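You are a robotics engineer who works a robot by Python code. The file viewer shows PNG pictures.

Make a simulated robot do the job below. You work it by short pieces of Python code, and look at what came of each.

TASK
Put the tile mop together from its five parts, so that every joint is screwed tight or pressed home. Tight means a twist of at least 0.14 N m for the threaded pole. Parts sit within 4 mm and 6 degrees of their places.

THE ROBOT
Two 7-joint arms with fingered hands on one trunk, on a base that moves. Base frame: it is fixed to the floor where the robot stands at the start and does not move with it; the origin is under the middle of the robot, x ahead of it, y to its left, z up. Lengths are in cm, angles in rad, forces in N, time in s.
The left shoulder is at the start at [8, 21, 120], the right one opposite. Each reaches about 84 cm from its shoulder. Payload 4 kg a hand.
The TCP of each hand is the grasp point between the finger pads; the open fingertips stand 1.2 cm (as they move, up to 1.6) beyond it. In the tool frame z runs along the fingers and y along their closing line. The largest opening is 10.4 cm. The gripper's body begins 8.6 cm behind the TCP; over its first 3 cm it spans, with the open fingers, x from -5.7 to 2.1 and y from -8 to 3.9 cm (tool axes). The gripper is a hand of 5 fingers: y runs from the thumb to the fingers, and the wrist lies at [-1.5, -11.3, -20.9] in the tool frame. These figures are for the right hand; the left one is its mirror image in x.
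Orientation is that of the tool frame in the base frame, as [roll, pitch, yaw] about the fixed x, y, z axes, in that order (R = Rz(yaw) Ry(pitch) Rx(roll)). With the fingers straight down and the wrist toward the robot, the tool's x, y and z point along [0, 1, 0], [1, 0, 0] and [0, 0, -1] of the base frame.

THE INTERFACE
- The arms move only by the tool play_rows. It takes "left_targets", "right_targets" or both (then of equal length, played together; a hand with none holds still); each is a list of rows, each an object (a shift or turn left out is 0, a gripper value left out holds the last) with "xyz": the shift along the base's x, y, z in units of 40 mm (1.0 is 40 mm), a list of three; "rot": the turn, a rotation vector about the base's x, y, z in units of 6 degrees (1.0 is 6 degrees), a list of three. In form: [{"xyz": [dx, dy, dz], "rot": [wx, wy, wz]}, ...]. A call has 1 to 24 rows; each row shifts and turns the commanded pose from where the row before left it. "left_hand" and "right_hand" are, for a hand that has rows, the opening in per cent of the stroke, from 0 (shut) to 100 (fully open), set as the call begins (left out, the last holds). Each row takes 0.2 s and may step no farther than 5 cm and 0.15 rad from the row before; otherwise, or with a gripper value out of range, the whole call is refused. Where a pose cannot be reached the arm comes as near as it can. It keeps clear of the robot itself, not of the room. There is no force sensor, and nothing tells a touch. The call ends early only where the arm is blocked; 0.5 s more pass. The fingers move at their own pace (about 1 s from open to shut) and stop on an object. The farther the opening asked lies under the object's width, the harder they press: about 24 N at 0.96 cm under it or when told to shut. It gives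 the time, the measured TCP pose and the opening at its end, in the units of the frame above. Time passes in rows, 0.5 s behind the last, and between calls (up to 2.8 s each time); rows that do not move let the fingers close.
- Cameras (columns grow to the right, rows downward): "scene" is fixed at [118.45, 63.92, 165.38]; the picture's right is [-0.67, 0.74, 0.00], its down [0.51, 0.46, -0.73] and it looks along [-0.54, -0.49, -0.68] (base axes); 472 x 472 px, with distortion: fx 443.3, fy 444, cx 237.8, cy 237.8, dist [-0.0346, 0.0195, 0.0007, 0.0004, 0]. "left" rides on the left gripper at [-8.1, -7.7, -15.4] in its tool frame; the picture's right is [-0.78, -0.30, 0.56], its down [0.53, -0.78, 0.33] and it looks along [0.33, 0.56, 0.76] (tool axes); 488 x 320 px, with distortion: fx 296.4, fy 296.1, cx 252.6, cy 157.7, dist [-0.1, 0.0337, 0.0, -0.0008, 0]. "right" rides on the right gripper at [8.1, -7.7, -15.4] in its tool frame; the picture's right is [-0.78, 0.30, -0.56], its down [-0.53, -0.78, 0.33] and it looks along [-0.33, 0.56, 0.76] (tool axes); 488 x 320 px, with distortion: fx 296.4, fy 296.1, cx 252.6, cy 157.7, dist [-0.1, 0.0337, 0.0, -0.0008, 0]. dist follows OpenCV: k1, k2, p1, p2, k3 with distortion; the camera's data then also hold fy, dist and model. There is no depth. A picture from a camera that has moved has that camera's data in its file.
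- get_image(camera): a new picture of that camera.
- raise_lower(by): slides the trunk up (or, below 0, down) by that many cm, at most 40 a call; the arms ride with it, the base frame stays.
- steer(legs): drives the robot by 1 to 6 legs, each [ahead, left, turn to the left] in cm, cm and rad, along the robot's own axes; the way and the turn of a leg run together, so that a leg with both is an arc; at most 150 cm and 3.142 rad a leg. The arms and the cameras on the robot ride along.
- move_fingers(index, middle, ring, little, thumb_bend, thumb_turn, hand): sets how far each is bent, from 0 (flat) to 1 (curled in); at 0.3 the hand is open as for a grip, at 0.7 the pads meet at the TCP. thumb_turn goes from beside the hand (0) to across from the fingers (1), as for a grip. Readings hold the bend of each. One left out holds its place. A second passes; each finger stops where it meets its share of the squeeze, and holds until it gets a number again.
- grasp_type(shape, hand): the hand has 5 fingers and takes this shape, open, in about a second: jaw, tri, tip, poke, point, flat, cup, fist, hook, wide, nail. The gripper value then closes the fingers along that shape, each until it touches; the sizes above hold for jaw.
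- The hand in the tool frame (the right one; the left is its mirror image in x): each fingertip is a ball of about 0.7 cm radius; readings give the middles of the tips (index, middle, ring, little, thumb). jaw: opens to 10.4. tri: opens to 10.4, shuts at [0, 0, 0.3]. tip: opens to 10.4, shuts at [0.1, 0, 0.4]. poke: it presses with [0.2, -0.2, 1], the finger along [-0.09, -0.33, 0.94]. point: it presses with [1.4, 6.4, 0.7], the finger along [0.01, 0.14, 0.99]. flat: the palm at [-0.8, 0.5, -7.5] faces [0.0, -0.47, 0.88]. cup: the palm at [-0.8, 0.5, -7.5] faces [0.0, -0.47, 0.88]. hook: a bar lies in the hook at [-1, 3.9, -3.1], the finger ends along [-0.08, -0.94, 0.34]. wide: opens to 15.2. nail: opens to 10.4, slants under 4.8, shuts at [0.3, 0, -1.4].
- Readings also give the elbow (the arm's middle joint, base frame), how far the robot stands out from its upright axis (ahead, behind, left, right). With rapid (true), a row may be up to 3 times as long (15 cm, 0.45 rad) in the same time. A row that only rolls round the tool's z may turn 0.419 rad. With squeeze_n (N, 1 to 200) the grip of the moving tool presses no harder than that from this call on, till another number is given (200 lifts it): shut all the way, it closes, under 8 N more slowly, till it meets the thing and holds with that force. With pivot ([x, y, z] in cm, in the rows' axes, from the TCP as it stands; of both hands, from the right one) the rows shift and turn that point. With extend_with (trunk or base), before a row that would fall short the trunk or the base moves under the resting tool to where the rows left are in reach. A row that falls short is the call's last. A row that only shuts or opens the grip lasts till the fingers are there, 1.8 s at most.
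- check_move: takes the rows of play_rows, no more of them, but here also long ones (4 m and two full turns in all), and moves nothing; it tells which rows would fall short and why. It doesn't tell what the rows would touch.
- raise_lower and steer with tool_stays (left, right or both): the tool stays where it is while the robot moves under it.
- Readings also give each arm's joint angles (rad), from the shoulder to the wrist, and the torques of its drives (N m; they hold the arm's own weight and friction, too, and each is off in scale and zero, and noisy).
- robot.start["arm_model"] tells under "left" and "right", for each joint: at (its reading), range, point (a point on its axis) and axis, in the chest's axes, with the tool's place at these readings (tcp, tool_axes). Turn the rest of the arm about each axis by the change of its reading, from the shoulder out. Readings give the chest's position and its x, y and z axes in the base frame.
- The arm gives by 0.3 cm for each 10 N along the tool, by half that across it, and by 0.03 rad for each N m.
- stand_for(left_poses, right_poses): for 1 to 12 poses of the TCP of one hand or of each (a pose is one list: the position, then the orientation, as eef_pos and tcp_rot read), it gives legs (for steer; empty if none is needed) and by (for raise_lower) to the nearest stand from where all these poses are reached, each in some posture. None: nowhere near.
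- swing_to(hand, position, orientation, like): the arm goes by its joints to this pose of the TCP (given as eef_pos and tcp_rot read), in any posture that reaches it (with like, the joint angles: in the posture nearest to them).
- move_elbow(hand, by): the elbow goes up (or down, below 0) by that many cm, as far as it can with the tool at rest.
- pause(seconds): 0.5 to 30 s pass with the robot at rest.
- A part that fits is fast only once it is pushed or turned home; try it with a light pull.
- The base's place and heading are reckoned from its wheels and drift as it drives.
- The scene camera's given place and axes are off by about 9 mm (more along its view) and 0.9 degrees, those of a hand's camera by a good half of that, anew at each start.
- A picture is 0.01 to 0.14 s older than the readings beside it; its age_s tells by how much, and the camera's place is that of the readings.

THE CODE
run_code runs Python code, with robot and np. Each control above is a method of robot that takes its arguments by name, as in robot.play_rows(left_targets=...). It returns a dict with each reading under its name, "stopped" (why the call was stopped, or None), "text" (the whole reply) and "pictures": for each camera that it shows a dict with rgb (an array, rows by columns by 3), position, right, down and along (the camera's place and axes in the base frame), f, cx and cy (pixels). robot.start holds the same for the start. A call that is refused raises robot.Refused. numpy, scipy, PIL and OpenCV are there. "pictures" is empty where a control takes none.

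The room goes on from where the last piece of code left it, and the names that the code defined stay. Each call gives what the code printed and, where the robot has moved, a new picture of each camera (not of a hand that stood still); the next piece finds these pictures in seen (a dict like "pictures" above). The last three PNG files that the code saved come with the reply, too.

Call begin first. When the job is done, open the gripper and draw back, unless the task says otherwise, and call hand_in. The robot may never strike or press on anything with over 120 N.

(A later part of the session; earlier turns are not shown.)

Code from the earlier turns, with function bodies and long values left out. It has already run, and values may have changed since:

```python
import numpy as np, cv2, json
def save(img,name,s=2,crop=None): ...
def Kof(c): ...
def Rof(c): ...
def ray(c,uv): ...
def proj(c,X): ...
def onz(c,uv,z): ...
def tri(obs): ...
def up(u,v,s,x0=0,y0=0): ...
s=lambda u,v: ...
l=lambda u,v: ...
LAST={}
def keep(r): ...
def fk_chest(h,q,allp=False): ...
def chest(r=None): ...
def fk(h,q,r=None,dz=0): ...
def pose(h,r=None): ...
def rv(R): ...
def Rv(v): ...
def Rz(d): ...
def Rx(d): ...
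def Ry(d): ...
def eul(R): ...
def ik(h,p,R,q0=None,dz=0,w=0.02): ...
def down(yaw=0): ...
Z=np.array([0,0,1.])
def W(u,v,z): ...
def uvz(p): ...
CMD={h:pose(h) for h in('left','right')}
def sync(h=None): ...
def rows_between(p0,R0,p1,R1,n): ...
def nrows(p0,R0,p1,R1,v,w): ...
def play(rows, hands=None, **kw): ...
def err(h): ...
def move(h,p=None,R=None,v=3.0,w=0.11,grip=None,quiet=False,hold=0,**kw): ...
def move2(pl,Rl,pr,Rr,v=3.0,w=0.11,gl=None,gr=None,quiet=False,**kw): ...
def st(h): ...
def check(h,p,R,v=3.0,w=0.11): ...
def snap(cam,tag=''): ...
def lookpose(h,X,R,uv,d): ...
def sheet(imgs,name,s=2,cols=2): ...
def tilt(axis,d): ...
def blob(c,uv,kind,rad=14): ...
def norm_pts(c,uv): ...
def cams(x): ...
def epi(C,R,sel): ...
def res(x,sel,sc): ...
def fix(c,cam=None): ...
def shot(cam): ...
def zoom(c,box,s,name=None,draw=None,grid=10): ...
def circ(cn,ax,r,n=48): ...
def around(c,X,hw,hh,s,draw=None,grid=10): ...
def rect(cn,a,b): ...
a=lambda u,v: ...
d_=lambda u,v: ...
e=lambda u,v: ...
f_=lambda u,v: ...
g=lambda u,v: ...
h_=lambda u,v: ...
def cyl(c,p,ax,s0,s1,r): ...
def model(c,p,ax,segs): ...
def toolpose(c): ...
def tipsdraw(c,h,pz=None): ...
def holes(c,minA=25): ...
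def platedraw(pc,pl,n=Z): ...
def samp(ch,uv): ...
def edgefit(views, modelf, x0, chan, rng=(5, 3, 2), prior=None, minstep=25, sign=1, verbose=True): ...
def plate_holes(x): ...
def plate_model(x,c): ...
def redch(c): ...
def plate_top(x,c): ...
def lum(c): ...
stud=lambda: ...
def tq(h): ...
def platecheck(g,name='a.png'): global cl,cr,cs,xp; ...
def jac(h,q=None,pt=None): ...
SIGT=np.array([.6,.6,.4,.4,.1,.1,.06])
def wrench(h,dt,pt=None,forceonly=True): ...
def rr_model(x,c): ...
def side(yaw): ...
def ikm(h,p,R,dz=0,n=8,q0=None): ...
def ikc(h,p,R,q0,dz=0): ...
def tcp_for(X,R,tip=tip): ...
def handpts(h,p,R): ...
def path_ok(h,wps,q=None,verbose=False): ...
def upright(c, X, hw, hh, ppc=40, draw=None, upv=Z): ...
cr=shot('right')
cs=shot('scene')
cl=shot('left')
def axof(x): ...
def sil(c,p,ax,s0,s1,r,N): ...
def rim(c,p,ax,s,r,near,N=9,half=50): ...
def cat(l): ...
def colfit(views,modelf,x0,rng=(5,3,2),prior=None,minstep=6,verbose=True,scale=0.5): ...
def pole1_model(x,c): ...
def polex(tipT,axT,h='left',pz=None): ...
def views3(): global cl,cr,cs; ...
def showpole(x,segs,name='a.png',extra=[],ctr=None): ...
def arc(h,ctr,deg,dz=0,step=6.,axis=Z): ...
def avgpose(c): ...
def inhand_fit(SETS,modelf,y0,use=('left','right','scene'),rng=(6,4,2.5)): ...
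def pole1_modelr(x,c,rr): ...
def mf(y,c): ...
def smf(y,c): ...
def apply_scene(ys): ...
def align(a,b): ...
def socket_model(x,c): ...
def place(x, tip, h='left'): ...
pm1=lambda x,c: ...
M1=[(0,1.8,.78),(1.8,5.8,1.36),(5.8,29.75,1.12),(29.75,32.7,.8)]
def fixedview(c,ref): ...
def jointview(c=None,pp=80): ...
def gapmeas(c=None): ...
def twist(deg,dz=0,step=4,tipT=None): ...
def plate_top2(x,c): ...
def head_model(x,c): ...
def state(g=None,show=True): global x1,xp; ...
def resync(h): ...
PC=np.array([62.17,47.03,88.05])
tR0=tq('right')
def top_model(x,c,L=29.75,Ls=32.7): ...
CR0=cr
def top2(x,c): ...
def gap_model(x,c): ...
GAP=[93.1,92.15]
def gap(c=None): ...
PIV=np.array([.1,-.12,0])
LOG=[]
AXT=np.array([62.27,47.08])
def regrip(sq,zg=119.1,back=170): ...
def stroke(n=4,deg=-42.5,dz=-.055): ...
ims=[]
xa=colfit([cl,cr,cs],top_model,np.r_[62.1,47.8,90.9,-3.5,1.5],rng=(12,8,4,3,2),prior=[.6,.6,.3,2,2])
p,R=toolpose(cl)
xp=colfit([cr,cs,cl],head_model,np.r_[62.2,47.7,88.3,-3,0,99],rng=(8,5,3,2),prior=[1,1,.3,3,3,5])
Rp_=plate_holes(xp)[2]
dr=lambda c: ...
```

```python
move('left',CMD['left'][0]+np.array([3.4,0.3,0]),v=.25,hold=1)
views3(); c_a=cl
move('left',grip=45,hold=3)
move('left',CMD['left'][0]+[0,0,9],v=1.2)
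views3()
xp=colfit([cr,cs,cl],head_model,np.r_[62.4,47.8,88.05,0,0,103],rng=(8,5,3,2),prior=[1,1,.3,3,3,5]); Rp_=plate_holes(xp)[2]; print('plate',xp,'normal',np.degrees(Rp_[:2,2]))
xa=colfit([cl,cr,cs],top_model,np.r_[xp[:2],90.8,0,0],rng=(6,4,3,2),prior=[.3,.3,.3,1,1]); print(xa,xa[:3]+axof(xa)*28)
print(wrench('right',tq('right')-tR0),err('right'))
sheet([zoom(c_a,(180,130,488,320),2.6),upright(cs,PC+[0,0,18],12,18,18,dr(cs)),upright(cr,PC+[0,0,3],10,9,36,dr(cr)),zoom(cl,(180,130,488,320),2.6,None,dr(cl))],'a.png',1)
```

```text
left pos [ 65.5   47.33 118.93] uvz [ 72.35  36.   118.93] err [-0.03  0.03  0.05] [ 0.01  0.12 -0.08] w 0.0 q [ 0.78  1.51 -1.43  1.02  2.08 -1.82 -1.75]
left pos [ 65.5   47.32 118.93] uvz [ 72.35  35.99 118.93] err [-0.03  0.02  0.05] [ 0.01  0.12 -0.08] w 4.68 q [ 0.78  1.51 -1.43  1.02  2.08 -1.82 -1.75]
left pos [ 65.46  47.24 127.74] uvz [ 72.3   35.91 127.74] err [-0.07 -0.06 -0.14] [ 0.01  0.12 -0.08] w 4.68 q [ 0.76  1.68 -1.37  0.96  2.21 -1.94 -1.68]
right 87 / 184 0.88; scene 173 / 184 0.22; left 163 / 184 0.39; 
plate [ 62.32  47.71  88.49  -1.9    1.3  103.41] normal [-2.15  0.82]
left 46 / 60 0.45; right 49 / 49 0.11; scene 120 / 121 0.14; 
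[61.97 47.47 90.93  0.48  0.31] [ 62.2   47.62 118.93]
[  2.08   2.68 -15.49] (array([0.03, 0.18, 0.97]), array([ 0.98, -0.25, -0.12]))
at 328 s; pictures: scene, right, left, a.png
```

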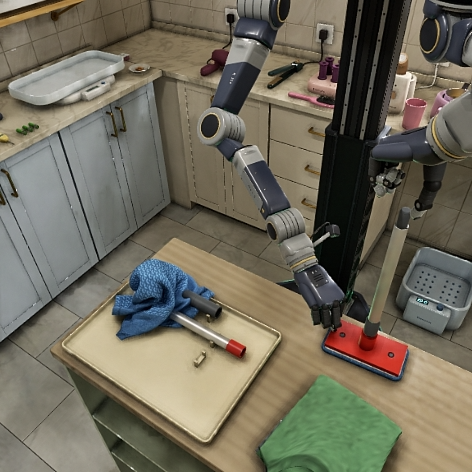

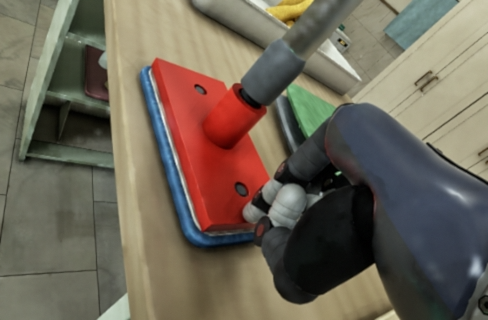

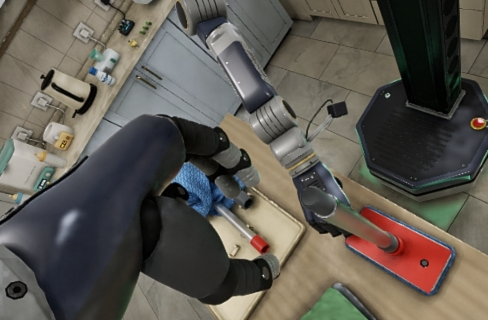

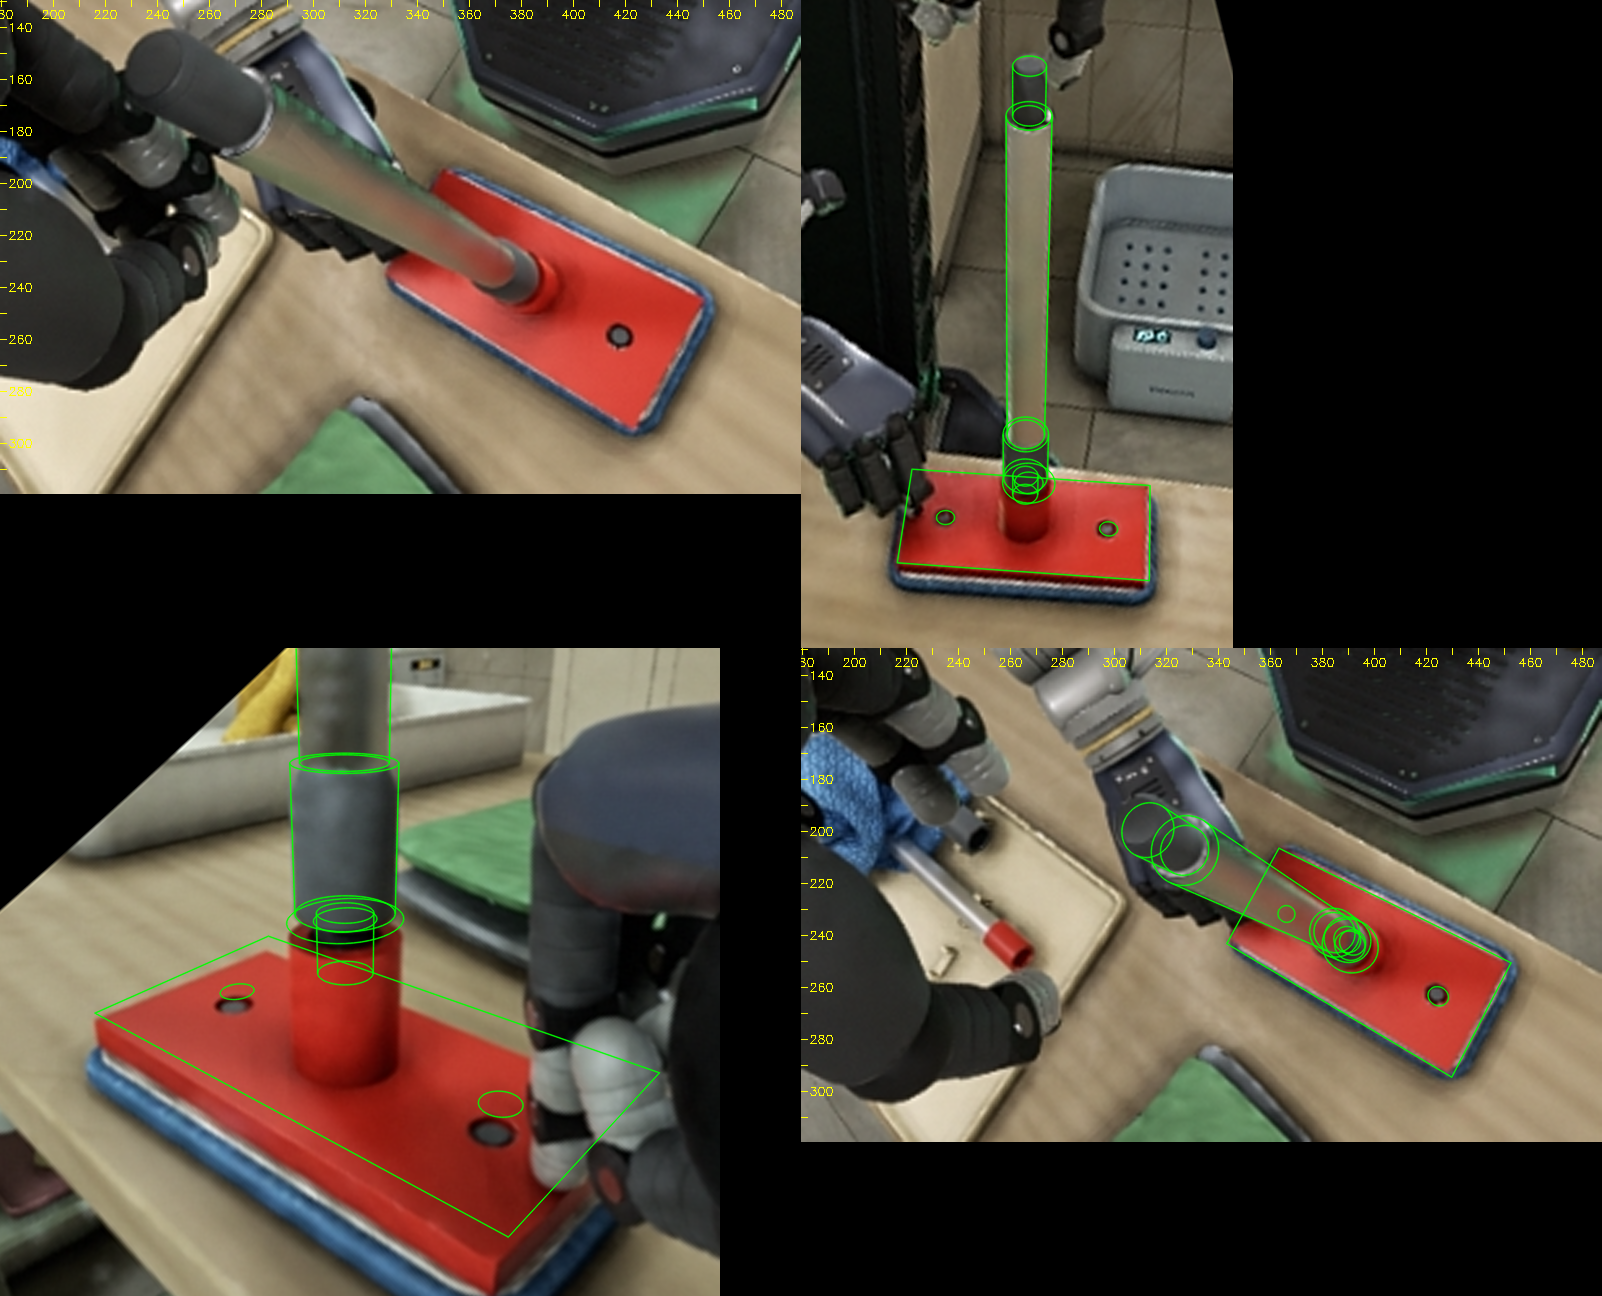

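```python
PC=np.array([61.98,47.5,88.05]); PL=Rz(103.4)[:,0]; AXT=np.array([62.1,47.6])
def tqavg(h,n=4):
    T=[]
    for i in range(n): keep(robot.pause(seconds=.5)); T.append(tq(h))
    return np.array(T)
T=tqavg('left',6); print(T.mean(0),T.std(0))
resync('left'); move('left',np.r_[AXT,128],down(-120),v=1)
twist(170,step=8,tipT=PIV); resync('left'); move('left',np.r_[AXT,128],down(50),v=.5,grip=50,quiet=True)
views3(); xa=colfit([cl,cr,cs],top_model,xa,rng=(6,4,3,2),prior=[.3,.3,.3,1,1]); print(xa,xa[:3]+axof(xa)*28)
move('left',np.r_[AXT,119],v=1.2,hold=1)
BASE=[];INH=[]
def top3(x,c):
    p=x[:3];ax=axof(x); L=29.75
    if c['cam']=='left': l=[sil(c,p,ax,L-14,L-4,1.12,24),rim(c,p,ax,L,1.12,True,11,75),sil(c,p,ax,L+.6,L+2,.8,5)]
    elif c['cam']=='right': l=[sil(c,p,ax,2.2,5.0,1.36,20),rim(c,p,ax,5.85,1.15,True,11,55)]
    else: l=[sil(c,p,ax,7,L-8,1.12,40)]
    return cat(l)
def inhand(g=None):
    global xa
    views3(); xa=colfit([cl,cr,cs],top3,xa if g is None else g,rng=(5,3,2),prior=[.15,.15,.2,1,1],verbose=False); p,R=toolpose(cl); ax=axof(xa)
    X=xa[:3]+ax*((p[2]-.35-xa[2])/ax[2]); return X,(R.T@(X-p))
print(*inhand(),xa)
for k in range(4):
    twist(-42.5,step=7.5,tipT=PIV); T=tqavg('left',4); BASE.append((T.mean(0),jac('left'))); print(T.mean(0),*inhand(),xa,err('left')[0])
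for i,t_ in enumerate(LOG):
    b,J=BASE[i%4]; A_=J.T/SIGT[:,None]; w_=np.linalg.lstsq(np.r_[A_,np.diag([0,0,0,1/.3,1/.3,0])],np.r_[(t_-b)/SIGT,np.zeros(6)],rcond=None)[0]; print(i,t_-b,w_)
```

```text
[-0.68 14.65  3.8  -0.38  0.95 -0.05  0.02] [0.13 0.07 0.06 0.16 0.01 0.01 0.02]
left pos [ 61.89  47.69 128.02] uvz [ 68.85  36.94 128.02] err [-0.21  0.09  0.02] [ 0.01  0.12 -0.08] w 4.68 q [ 0.88  1.7  -1.38  1.13  2.26 -1.91 -1.64]
left 60 / 60 0.37; right 49 / 49 0.12; scene 121 / 121 0.17; 
[62.08 47.74 91.08 -0.01  0.3 ] [ 62.07  47.88 119.08]
left pos [ 62.05  47.76 119.16] uvz [ 69.02  36.98 119.16] err [-0.05  0.16  0.16] [-0.1   0.13 -0.2 ] w 5.08 q [ 0.92  1.69 -1.61  1.97  1.06 -1.71  1.89]
[ 62.04  47.92 118.81] [0.18 0.23 0.35] [62.07 47.71 90.99 -0.04  0.43]
[-0.56 10.05  4.21 -0.72 -0.51  0.46  0.03] [ 62.24  48.03 118.66] [0.43 0.35 0.35] [61.95 47.68 90.92  0.58  0.74] [-0.06  0.05  0.19]
[-0.62 10.54  4.73 -0.16  0.28  0.91  0.04] [ 62.47  47.92 118.73] [0.64 0.19 0.35] [62.04 47.86 90.93  0.89  0.12] [-0.05 -0.03  0.06]
[-0.56 11.85  4.86  0.36  0.91  0.51  0.04] [ 62.1   47.88 118.86] [ 0.26 -0.37  0.35] [62.06 47.85 90.88  0.07  0.06] [-0.15 -0.02  0.08]
[-0.59 13.54  4.11  0.49  0.99 -0.05  0.04] [ 61.99  47.89 118.64] [-0.1  -0.51  0.35] [62.06 47.81 90.88 -0.14  0.18] [-0.05  0.04  0.06]
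0 [ 0.69  0.43  0.35 -1.29 -0.62 -0.34 -0.12] [ 1.11  2.95  0.8  -0.    0.09 -0.06]
1 [ 1.39  0.54  0.7  -1.96 -0.9  -0.23 -0.24] [ 0.34  5.11  1.48 -0.06  0.12 -0.16]
2 [ 1.02  0.96  0.28 -1.16 -0.83  0.1  -0.17] [ 1.14  3.67  0.39  0.06  0.03 -0.06]
3 [ 1.13  0.52  0.17 -1.29 -0.87  0.01 -0.14] [ 1.84  4.46 -0.04 -0.08  0.06 -0.11]
4 [ 0.54  0.19 -0.19  0.17 -0.06 -0.48 -0.08] [-2.18  0.93  0.88  0.1  -0.05  0.05]
5 [ 1.27  0.66 -0.04 -1.2  -0.55 -0.39 -0.16] [-0.82  3.65  0.5  -0.08  0.05 -0.1 ]
6 [ 1.11  1.14 -0.28 -1.94 -1.17 -0.01 -0.21] [ 1.78  5.15 -0.87 -0.03  0.17 -0.15]
7 [ 0.77  0.12 -0.79 -1.49 -1.2   0.16 -0.11] [ 2.43  4.23 -2.91 -0.01  0.15 -0.1 ]
8 [ 1.28  0.39 -0.15 -0.33 -0.23 -0.48 -0.14] [-1.76  2.42  0.92 -0.06 -0.06 -0.11]
9 [ 2.14  0.7  -0.11 -1.94 -0.9  -0.69 -0.24] [-1.48  5.94  0.47 -0.13  0.08 -0.14]
10 [ 1.96  0.93 -1.24 -0.52 -1.01 -1.14 -0.07] [-3.94  4.41 -1.2   0.15 -0.   -0.03]
11 [ 2.77  0.62 -1.79 -1.67 -1.61 -1.79  0.07] [-4.05  8.66 -1.29 -0.05  0.23 -0.25]
at 356 s; pictures: scene, left
```

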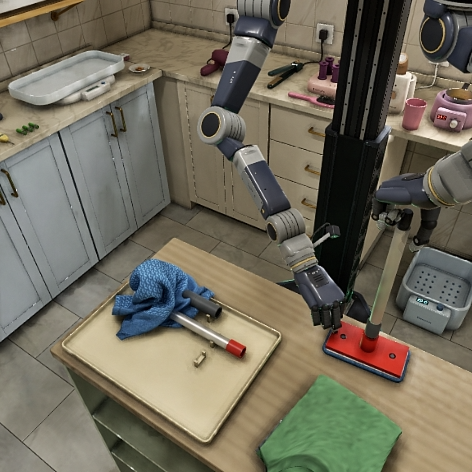

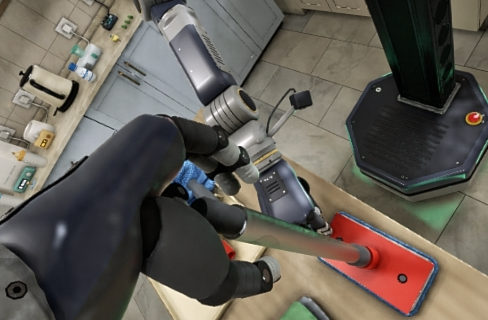

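```python
def rel_inhand(g):
    # pole position in the left tool frame, from the left camera alone
    c=shot('left'); p,R=toolpose(c)
    def mf(y,c):
        X=p+R@np.array([y[0],y[1],.35]); ax=R@np.array([y[3]/57.3,y[4]/57.3,-1]); ax/=np.linalg.norm(ax)
        return cat([sil(c,X,ax,-12,-2.2,1.12,24),rim(c,X,ax,y[2],1.12,True,11,75)])
    return colfit([c],mf,g,rng=(5,3,2),prior=[.5,.5,.03,.3,.3],verbose=False)
def wr6(dt,J=None):
    J=jac('left') if J is None else J; A_=J.T/np.array([.3,.3,.2,.25,.06,.06,.03])[:,None]
    return np.linalg.lstsq(np.r_[A_,np.diag([0,0,0,1/.15,1/.15,0])],np.r_[dt/np.array([.3,.3,.2,.25,.06,.06,.03]),np.zeros(6)],rcond=None)[0]
AXT=np.array([62.15,47.85]); PIV=np.array([0,-.15,0]); YAW=-120
def toyaw(y):
    global YAW
    twist(y-YAW,step=8,tipT=PIV); YAW=y
def regrip(y0=50,zg=118.9,sq=200):
    global REF,TB
    move('left',grip=45,hold=3,quiet=True); toyaw(y0)
    for i in range(2):
        keep(robot.pause(seconds=.5)); resync('left'); R=down(y0); tgt=np.r_[AXT,zg]-R@PIV; d=tgt-CMD['left'][0]
        if i==0 or np.linalg.norm(d[:2])>.15: move('left',tgt,R,v=.5,quiet=True)
    TB=tqavg('left',2).mean(0); h=(GAP[0]+27.95)-(zg-.35)
    a=rel_inhand(np.array([0,-.15,h,0,0]))
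    r=move('left',grip=0,hold=4,squeeze_n=sq,quiet=True); REF=rel_inhand(a); F_=wr6(tqavg('left',2).mean(0)-TB)
    print('regrip corr',d,'open',a[:2],'shut',REF[:2],'tips',np.array(r['left_fingertips'])[[0,1,4],:2].tolist(),'w',r['left_grip_width'],'F',F_)
def stroke(n=4,deg=-42.5,pitch=.44,base=True):
    global YAW
    for k in range(n):
        twist(deg,dz=pitch*deg/360,step=6,tipT=PIV); YAW+=deg; c=shot('right'); a=rel_inhand(REF)
        i=(50-YAW)/42.5-1; w_=None
        if abs(i-round(i))<.01 and 0<=round(i)<4: w_=wr6(tqavg('left',2).mean(0)-BASE[round(i)][0])
        print('  yaw',YAW,'gap',gap(c),np.array(GAP),'creep',(a-REF)[:2],'w',LAST['left_grip_width'],'wr',w_)
        if LAST['stopped'] or np.linalg.norm((a-REF)[:2])>.3 or LAST['left_grip_width']<.7: print('halt'); return False
    return True
CR0=shot('right'); so=PC+[0,0,4.1]; PC[:2]=[62.06,47.75]; GAP[:]=[92.65,92.1]; print(gap(),GAP); ims=[jointview()]
regrip()
```

```text
0.57 [np.float64(92.78478029892518), np.float64(92.21468185842458)]
regrip corr [-0.1   0.04 -0.1 ] open [0.31 0.02] shut [0.4  0.17] tips [[-0.73, 1.16], [0.91, 1.21], [0.02, -1.73]] w 1.08 F [-0.66  1.71  0.75  0.02 -0.02  0.03]
at 368 s; pictures: scene, left
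```

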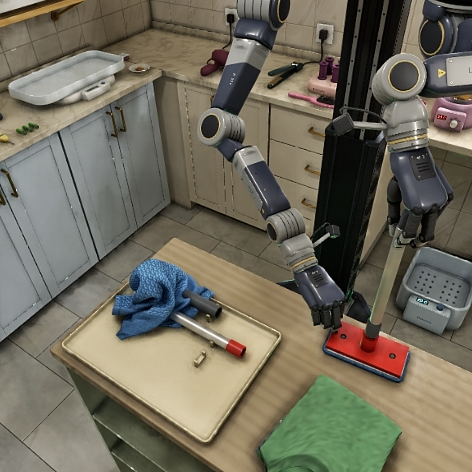

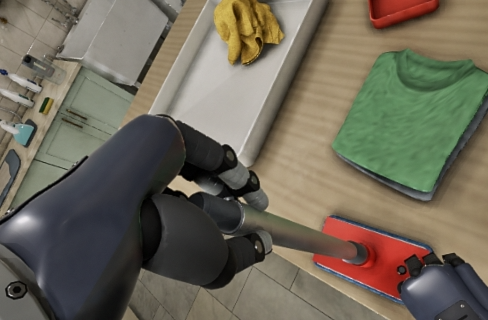

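```python
ok=stroke(); ims.append(jointview()); print(LAST['left_fingertips'])
sheet(ims,'a.png',1,5)
```

```text
yaw 7.5 gap 0.53 [92.77 92.23] creep [0.03 0.02] w 0.94 wr [ 0.67  2.61 -0.66  0.01 -0.01  0.01]
  yaw -35.0 gap 0.47 [92.71 92.24] creep [-0.   -0.06] w 0.93 wr [ 2.09  1.77 -0.93 -0.01  0.06 -0.04]
  yaw -77.5 gap 0.37 [92.78 92.41] creep [ 0.29 -0.06] w 0.97 wr [ 2.02 -1.04 -1.28 -0.    0.09 -0.07]
  yaw -120.0 gap 0.31 [92.75 92.43] creep [ 0.46 -0.03] w 0.92 wr [ 0.45 -1.85 -3.44 -0.06 -0.04  0.03]
halt
[[-0.93, 0.46, 0.18], [0.72, 1.53, 0.43], [2.44, -0.44, -6.61], [3.68, -0.49, -7.0], [0.15, -1.53, 0.37]]
at 380 s; pictures: scene, left, a.png
```

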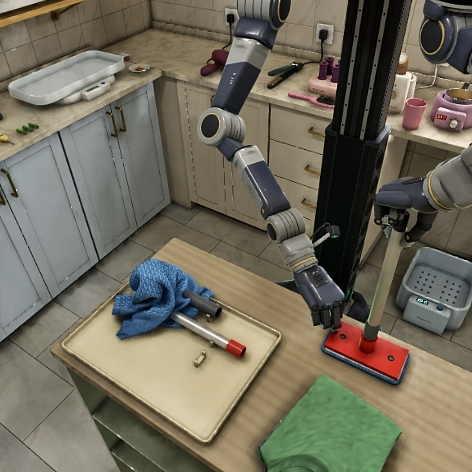

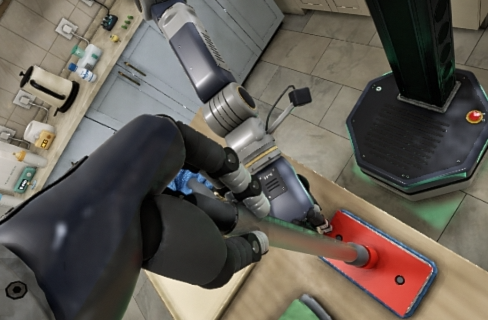

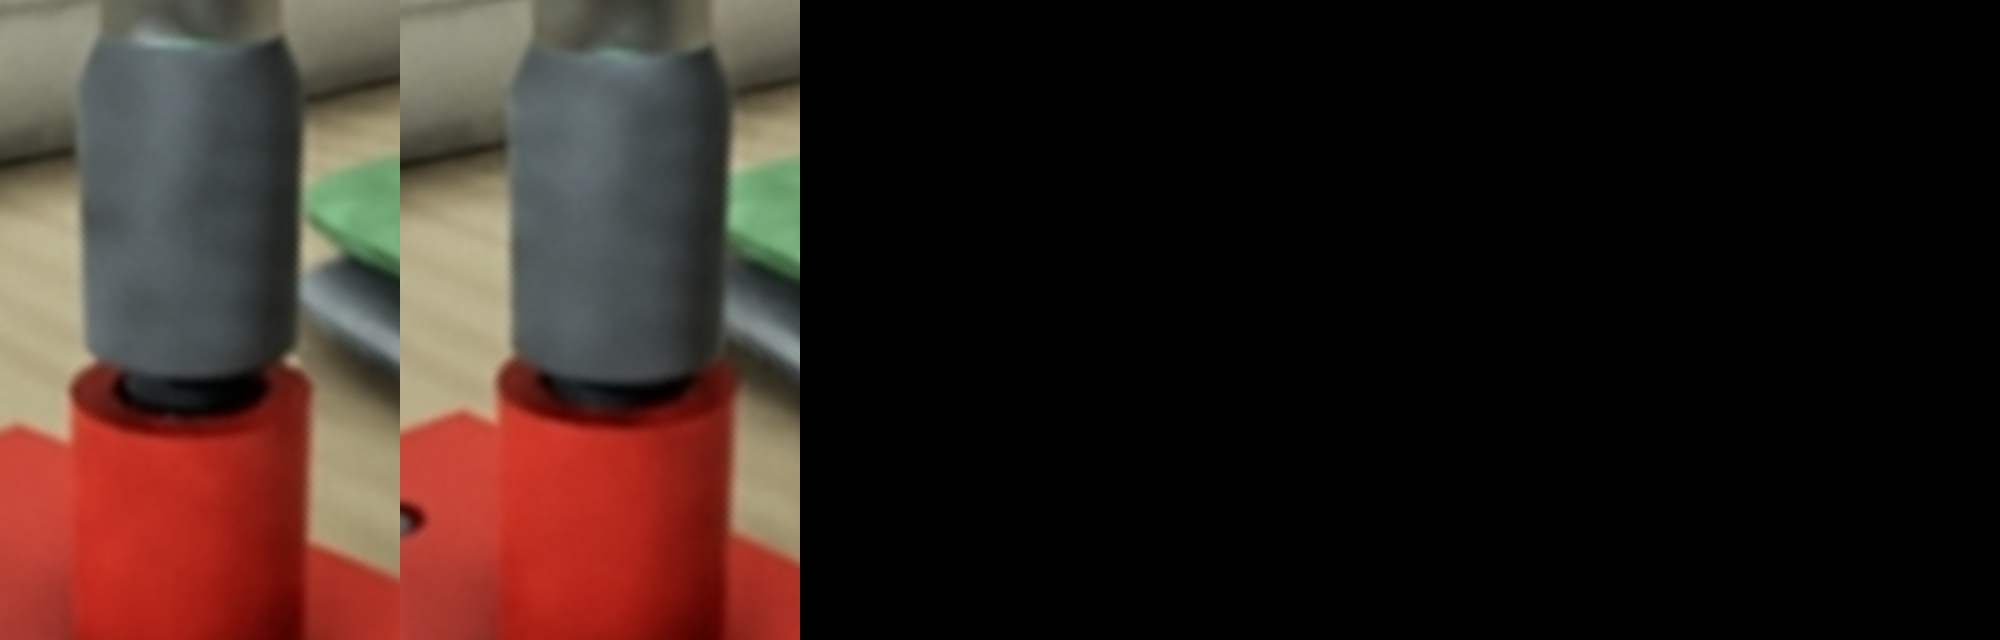

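```python
PIV=np.array([.2,.08,0]); WANT=np.array([.48,.22])
def regrip(y0=50,zg=None,sq=200):
    global REF,TB
    move('left',grip=45,hold=3,quiet=True); toyaw(y0); g=gap(); zg=GAP[0]+26.1
    keep(robot.pause(seconds=.5)); resync('left'); R=down(y0)
    move('left',np.r_[CMD['left'][0][:2],zg],R,v=.5,quiet=True)
    for i in range(3):
        keep(robot.pause(seconds=.5)); zt=avgpose(shot('left'))[0][2]; h=(GAP[0]+27.95)-(zt-.35)
        a=rel_inhand(np.array([*WANT,h,0,0])); d=a[:2]-WANT; print('  open',a[:3],'gap',g,'tcp',pose('left')[0])
        if np.linalg.norm(d)<.1: break
        move('left',CMD['left'][0]+R@np.r_[d,0]*.85,v=.3,quiet=True)
    TB=tqavg('left',2).mean(0)
    r=move('left',grip=0,hold=4,squeeze_n=sq,quiet=True); REF=rel_inhand(a); F_=wr6(tqavg('left',2).mean(0)-TB)
    print('regrip shut',REF[:2],'tips',np.array(r['left_fingertips'])[[0,1,4],:2].tolist(),'w',r['left_grip_width'],'F',F_,'tool',R.T@F_[:3])
regrip(); ims=[jointview()]
ok=stroke(); ims.append(jointview()); print(LAST['left_fingertips'])
sheet(ims,'a.png',1,5)
```

```text
open [0.46 0.67 2.18] gap 0.38 tcp [ 62.49  47.33 118.7 ]
  open [0.47 0.11 2.16] gap 0.38 tcp [ 62.79  47.66 118.71]
  open [0.44 0.19 2.29] gap 0.38 tcp [ 62.58  47.61 118.55]
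regrip shut [0.53 0.24] tips [[-0.88, 1.06], [0.93, 1.31], [0.03, -1.61]] w 1.26 F [-0.69 -1.7   1.79 -0.01  0.    0.02] tool [-0.27 -1.81 -1.79]
  yaw 7.5 gap 0.26 [92.71 92.45] creep [-0.   -0.02] w 1.22 wr [-0.64 -1.62 -0.3  -0.02  0.04  0.02]
  yaw -35.0 gap 0.24 [92.65 92.42] creep [-0.1  -0.18] w 1.23 wr [-0.8   0.68 -0.53 -0.05  0.05 -0.04]
  yaw -77.5 gap 0.19 [92.61 92.42] creep [-0.11 -0.15] w 1.19 wr [-0.3   0.29 -1.29  0.    0.03  0.03]
  yaw -120.0 gap 0.14 [92.57 92.43] creep [-0.08 -0.04] w 1.09 wr [ 0.79 -1.43 -1.58  0.02  0.03 -0.01]
[[-1.04, 0.91, 0.31], [1.0, 1.32, 0.45], [2.54, -0.45, -6.66], [3.73, -0.54, -7.02], [-0.09, -1.43, 0.35]]
at 411 s; pictures: scene, a.png
```

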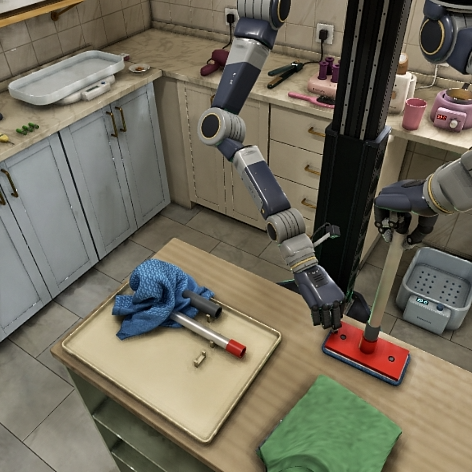

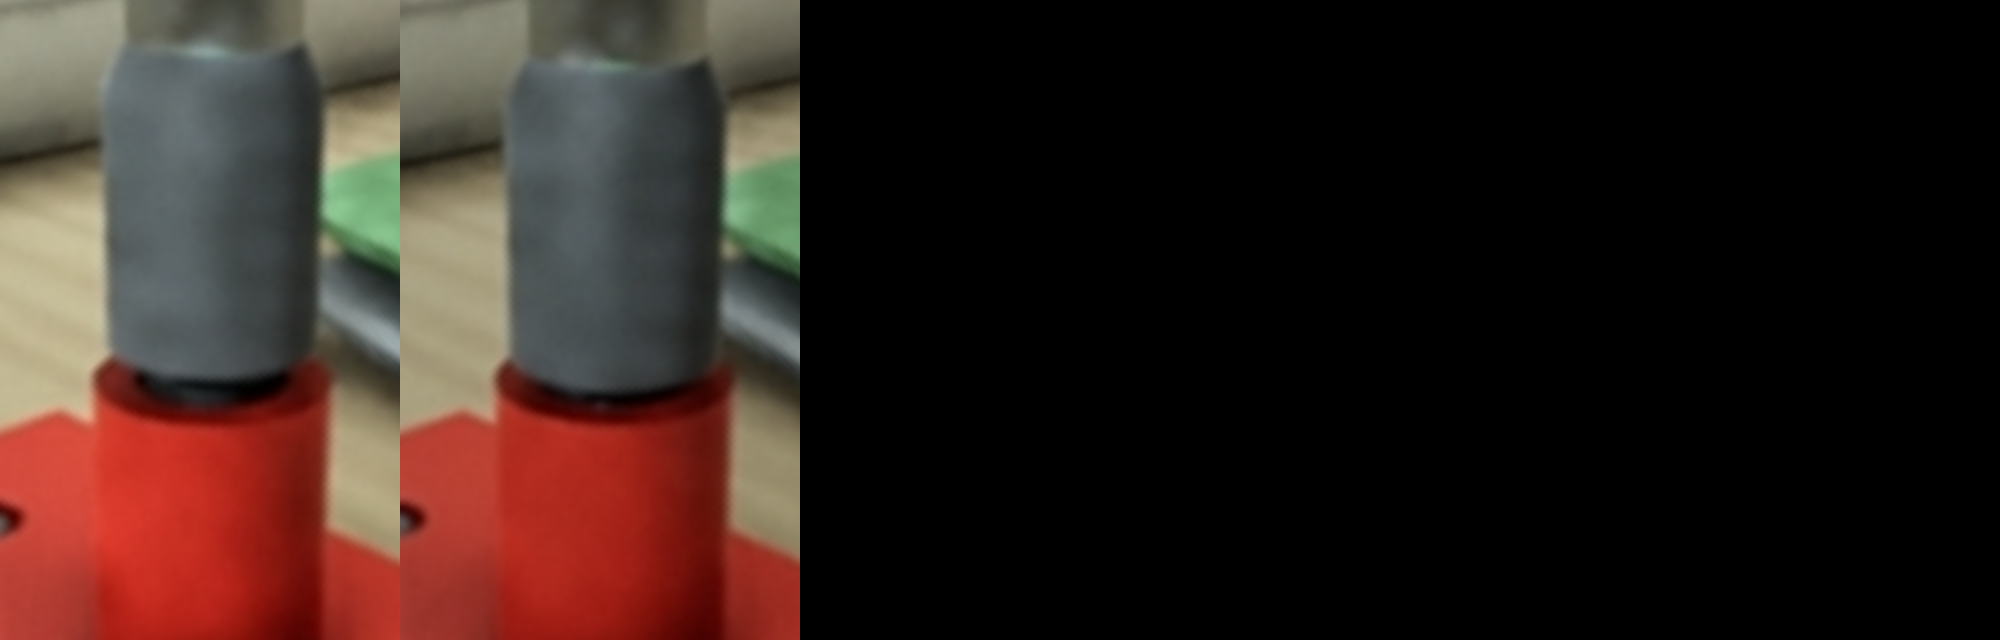

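```python
from scipy.interpolate import CubicSpline
regrip()
BS=CubicSpline([-120,-77.5,-35,7.5,50],np.array([BASE[3][0],BASE[2][0],BASE[1][0],BASE[0][0],TB]))
def plateyaw(c):
    c=fixedview(c,CR0); g=colfit([c],lambda x,c:head_model(np.r_[x[:3],0,0,x[3]],c),PY,rng=(5,3,2),prior=[.3,.3,.3,3],verbose=False); PY[:]=g; return g
PY=np.r_[62.3,47.6,88.2,101.]
def fine(n,deg,lim=.22,dzp=.44):
    global YAW
    for k in range(n):
        twist(deg,dz=dzp*deg/360,step=4,tipT=PIV); YAW+=deg; c=shot('right'); a=rel_inhand(REF)
        w_=wr6(tqavg('left',3).mean(0)-BS(YAW))
        print('  yaw',YAW,'gap',gap(c),np.array(GAP),'creep',(a-REF)[:2],'w',LAST['left_grip_width'],'wr',w_,'errz',err('left')[1][2].round(2),'plate',plateyaw(c))
        if LAST['stopped'] or np.linalg.norm((a-REF)[:2])>.35 or LAST['left_grip_width']<.7 or w_[5]<-lim: print('halt'); return False
    return True
ims=[jointview()]; print(plateyaw(shot('right')))
fine(8,-21.25); ims.append(jointview()); print(LAST['left_fingertips'])
sheet(ims,'a.png',1,5)
```

```text
open [0.52 0.47 2.17] gap 0.13 tcp [ 62.82  47.63 118.67]
  open [0.42 0.17 2.05] gap 0.13 tcp [ 62.79  47.89 118.8 ]
regrip shut [0.54 0.21] tips [[-0.81, 0.92], [0.95, 1.39], [-0.07, -1.63]] w 1.07 F [-1.11  0.96  1.72 -0.02  0.01 -0.02] tool [ 1.45  0.26 -1.72]
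[62.22 47.63 88.31 98.94]
  yaw 28.75 gap 0.12 [92.55 92.42] creep [ 0.09 -0.02] w 1.18 wr [-2.48  2.85  2.64  0.03  0.02  0.04] errz 0.08 plate [62.31 47.74 88.09 98.66]
  yaw 7.5 gap 0.1 [92.53 92.43] creep [0.24 0.13] w 1.03 wr [-1.27  5.18  4.35 -0.06  0.06 -0.02] errz 0.19 plate [62.33 47.77 88.07 99.08]
  yaw -13.75 gap -0.15 [92.33 92.47] creep [0.29 0.01] w 0.51 wr [-1.63  4.69  2.03 -0.11 -0.   -0.02] errz 0.0 plate [62.32 47.78 88.16 98.78]
halt
[[-0.73, 0.39, 0.31], [0.66, 0.86, 0.3], [2.47, -0.42, -6.53], [3.69, -0.52, -7.1], [-1.29, -0.53, -0.02]]
at 435 s; pictures: scene, left, a.png
```

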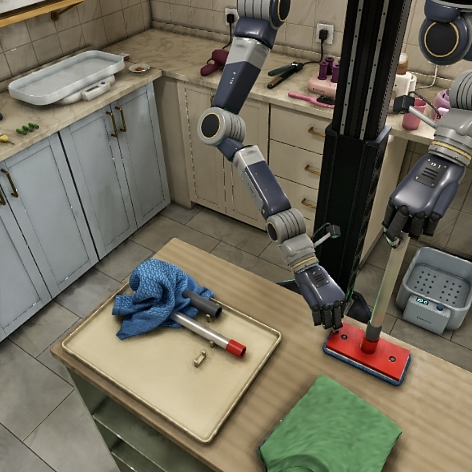

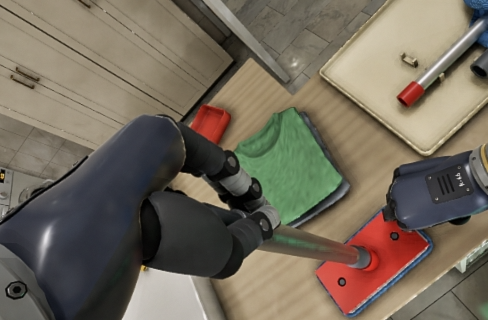

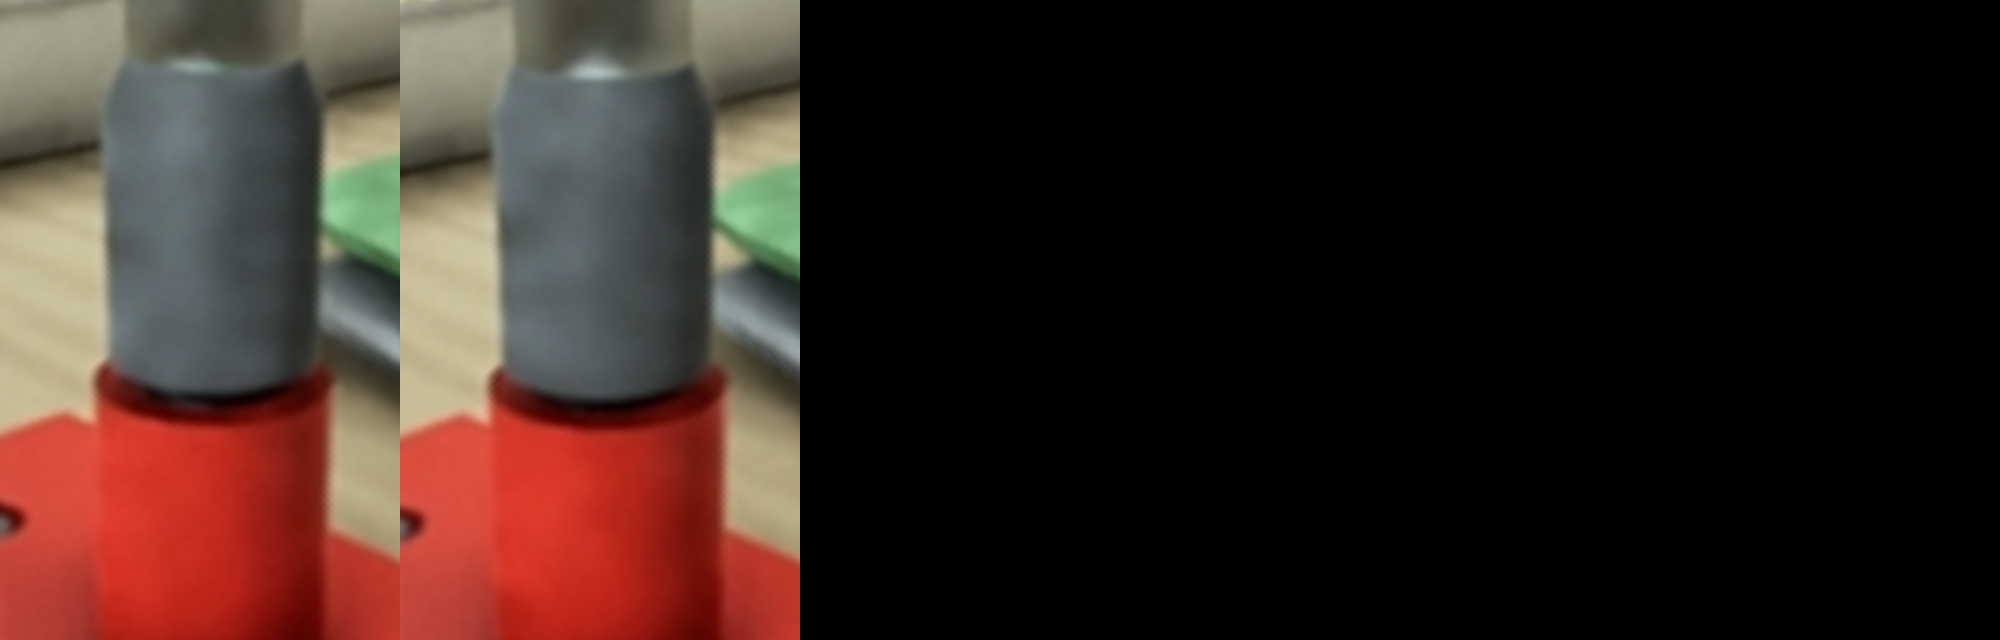

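```python
move('left',grip=50,hold=4)
resync('left'); move('left',CMD['left'][0]+[0,0,10],v=1.5)
keep(robot.grasp_type(shape='jaw',hand='left'))
views3(); xa=colfit([cl,cr,cs],top_model,np.r_[62.3,47.7,90.6,0,0],rng=(6,4,3,2),prior=[.3,.3,.3,1,1]); print(xa,gap(cr))
AX=xa[:2].copy()
wps=[(W(68,48,130),down(-40)),(W(66,49,126),side(-75)),(W(66,49,112),side(-70)),(np.r_[AX,104]-side(-55)[:,2]*7,side(-55)),(np.r_[AX,104],side(-55)),(np.r_[AX,104],side(-120))]
path_ok('left',wps)
```

```text
left pos [ 62.55  47.76 118.7 ] uvz [ 69.51  36.9  118.7 ] err [-0.03  0.01  0.08] [ 0.09 -0.33  0.18] w 5.3 q [ 1.33  1.68 -1.62  1.98  1.33 -0.9   0.54]
left pos [ 62.46  47.79 128.82] uvz [ 69.43  36.95 128.82] err [-0.04  0.05  0.09] [ 0.07 -0.05 -0.08] w 5.3 q [ 1.32  1.77 -1.28  1.91  1.59 -1.18  0.43]
left 55 / 60 0.41; right 49 / 49 0.09; scene 120 / 121 0.15; 
[62.35 48.06 90.6   0.52  0.21] 0.12
 wp [ 68.  48. 130.] [ 1.36  1.48 -1.02  1.51  1.78 -1.56 -0.52] 0.0 elb [ 34.97  60.55 135.21] wr [ 60.27  56.44 150.92]
 wp [ 66.  49. 126.] [ 1.32  0.53 -0.36  1.43  1.77 -1.6   0.36] 0.0 elb [ 33.17  44.37 112.11] wr [ 49.62  66.27 124.49]
 wp [ 66.  49. 112.] [ 1.2   0.34 -0.16  1.19  1.62 -1.63 -0.05] 0.0 elb [ 33.11  38.77 109.99] wr [ 48.18  64.78 110.5 ]
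 wp [ 65.35  42.97 104.  ] [ 0.9  -0.04  0.12  1.32  1.64 -1.35 -0.29] 0.0 elb [ 28.78  28.53 109.01] wr [ 44.05  53.6  102.5 ]
 wp [ 69.36  37.23 104.  ] [ 0.72 -0.1   0.04  1.38  1.73 -1.1  -0.33] 0.0 elb [ 26.79  27.73 109.27] wr [ 48.07  47.86 102.5 ]
 wp [ 69.36  37.23 104.  ] [ 0.67  0.92 -0.41  0.04  1.65 -1.97 -0.68] 1.38 elb [ 47.83  45.73 119.28] wr [ 68.8   60.49 103.59]
at 441 s; pictures: scene, left
```

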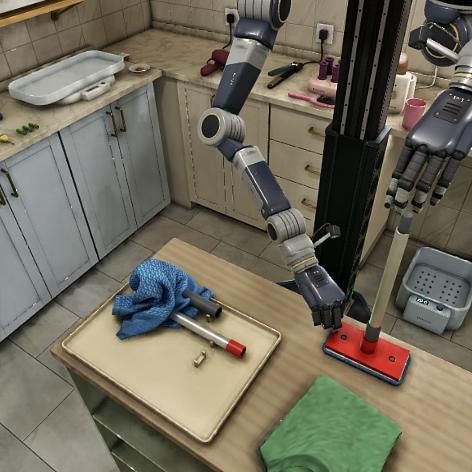

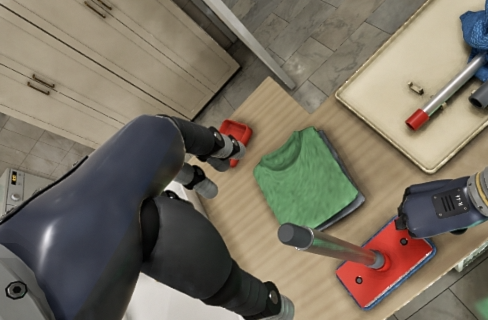

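```python
for p,R in wps[:3]: move('left',p,R,v=3,grip=50)
ZG=105.5
move('left',np.r_[AX,ZG]-side(-42)[:,2]*7,side(-42),v=2)
resync('left'); move('left',np.r_[AX,ZG]-side(-42)[:,2]*0.1,side(-42),v=1,hold=1)
def pole1_side(x,c):
    p=x[:3];ax=axof(x); s0=ZG-90.6
    if c['cam']=='left': l=[sil(c,p,ax,s0+3,29.3,1.12,30),rim(c,p,ax,29.75,1.12,True),sil(c,p,ax,30.3,31.8,.8,6)]
    elif c['cam']=='right': l=[sil(c,p,ax,2.4,5.0,1.36,20),rim(c,p,ax,5.85,1.15,True,11,55)]
    else: l=[sil(c,p,ax,2.4,5.0,1.36,8),sil(c,p,ax,s0+5,29.3,1.12,25),sil(c,p,ax,30.3,32.2,.8,8),rim(c,p,ax,29.75,1.12,True,5)]
    return cat(l)
def sidestate():
    global xa
    views3(); xa=colfit([cl,cr,cs],pole1_side,xa,rng=(6,4,3,2),prior=[.3,.3,.2,1,1],verbose=False); p,R=avgpose(cl); ax=axof(xa); X=xa[:3]+ax*((p[2]-xa[2])/ax[2])
    return R.T@(X-p)
print(sidestate(),xa,LAST['left_fingertips']); showpole(xa,M1)
```

```text
left pos [ 59.3   58.51 130.02] uvz [ 68.06  48.04 130.02] err [0.05 0.05 0.02] [-0.03  0.06 -0.16] w 5.19 q [ 1.42  1.57 -1.15  1.53  1.9  -1.45 -0.55]
left pos [ 57.07  59.13 125.88] uvz [ 65.96  49.01 125.88] err [-0.04  0.01 -0.12] [-0.13  0.1  -0.23] w 5.19 q [ 1.76  0.75 -1.1   1.44  2.18 -1.3   0.22]
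left pos [ 57.13  59.3  111.9 ] uvz [ 66.05  49.17 111.9 ] err [ 0.02  0.18 -0.1 ] [-0.27  0.07 -0.48] w 5.19 q [ 1.62  0.43 -0.82  1.18  1.89 -1.46 -0.09]
left pos [ 56.41  52.04 105.38] uvz [ 64.15  42.13 105.38] err [-0.04  0.21 -0.12] [-0.26  0.09 -0.17] w 5.19 q [ 1.56 -0.3  -0.37  1.55  1.55 -1.28 -0.31]
left pos [ 62.29  47.97 105.67] uvz [ 69.29  37.15 105.67] err [ 0.02 -0.15  0.17] [ 0.44  0.07 -0.29] w 5.19 q [ 1.51 -0.35 -0.56  1.56  1.57 -1.05 -0.37]
[0.   0.2  0.13] [62.61 48.05 90.48 -0.32  0.02] [[-0.68, 3.35, 0.39], [1.08, 3.24, 0.29], [2.66, 3.42, 0.07], [4.19, 3.5, -1.16], [-0.02, -3.43, 0.26]]
at 452 s; pictures: scene, left, a.png
```

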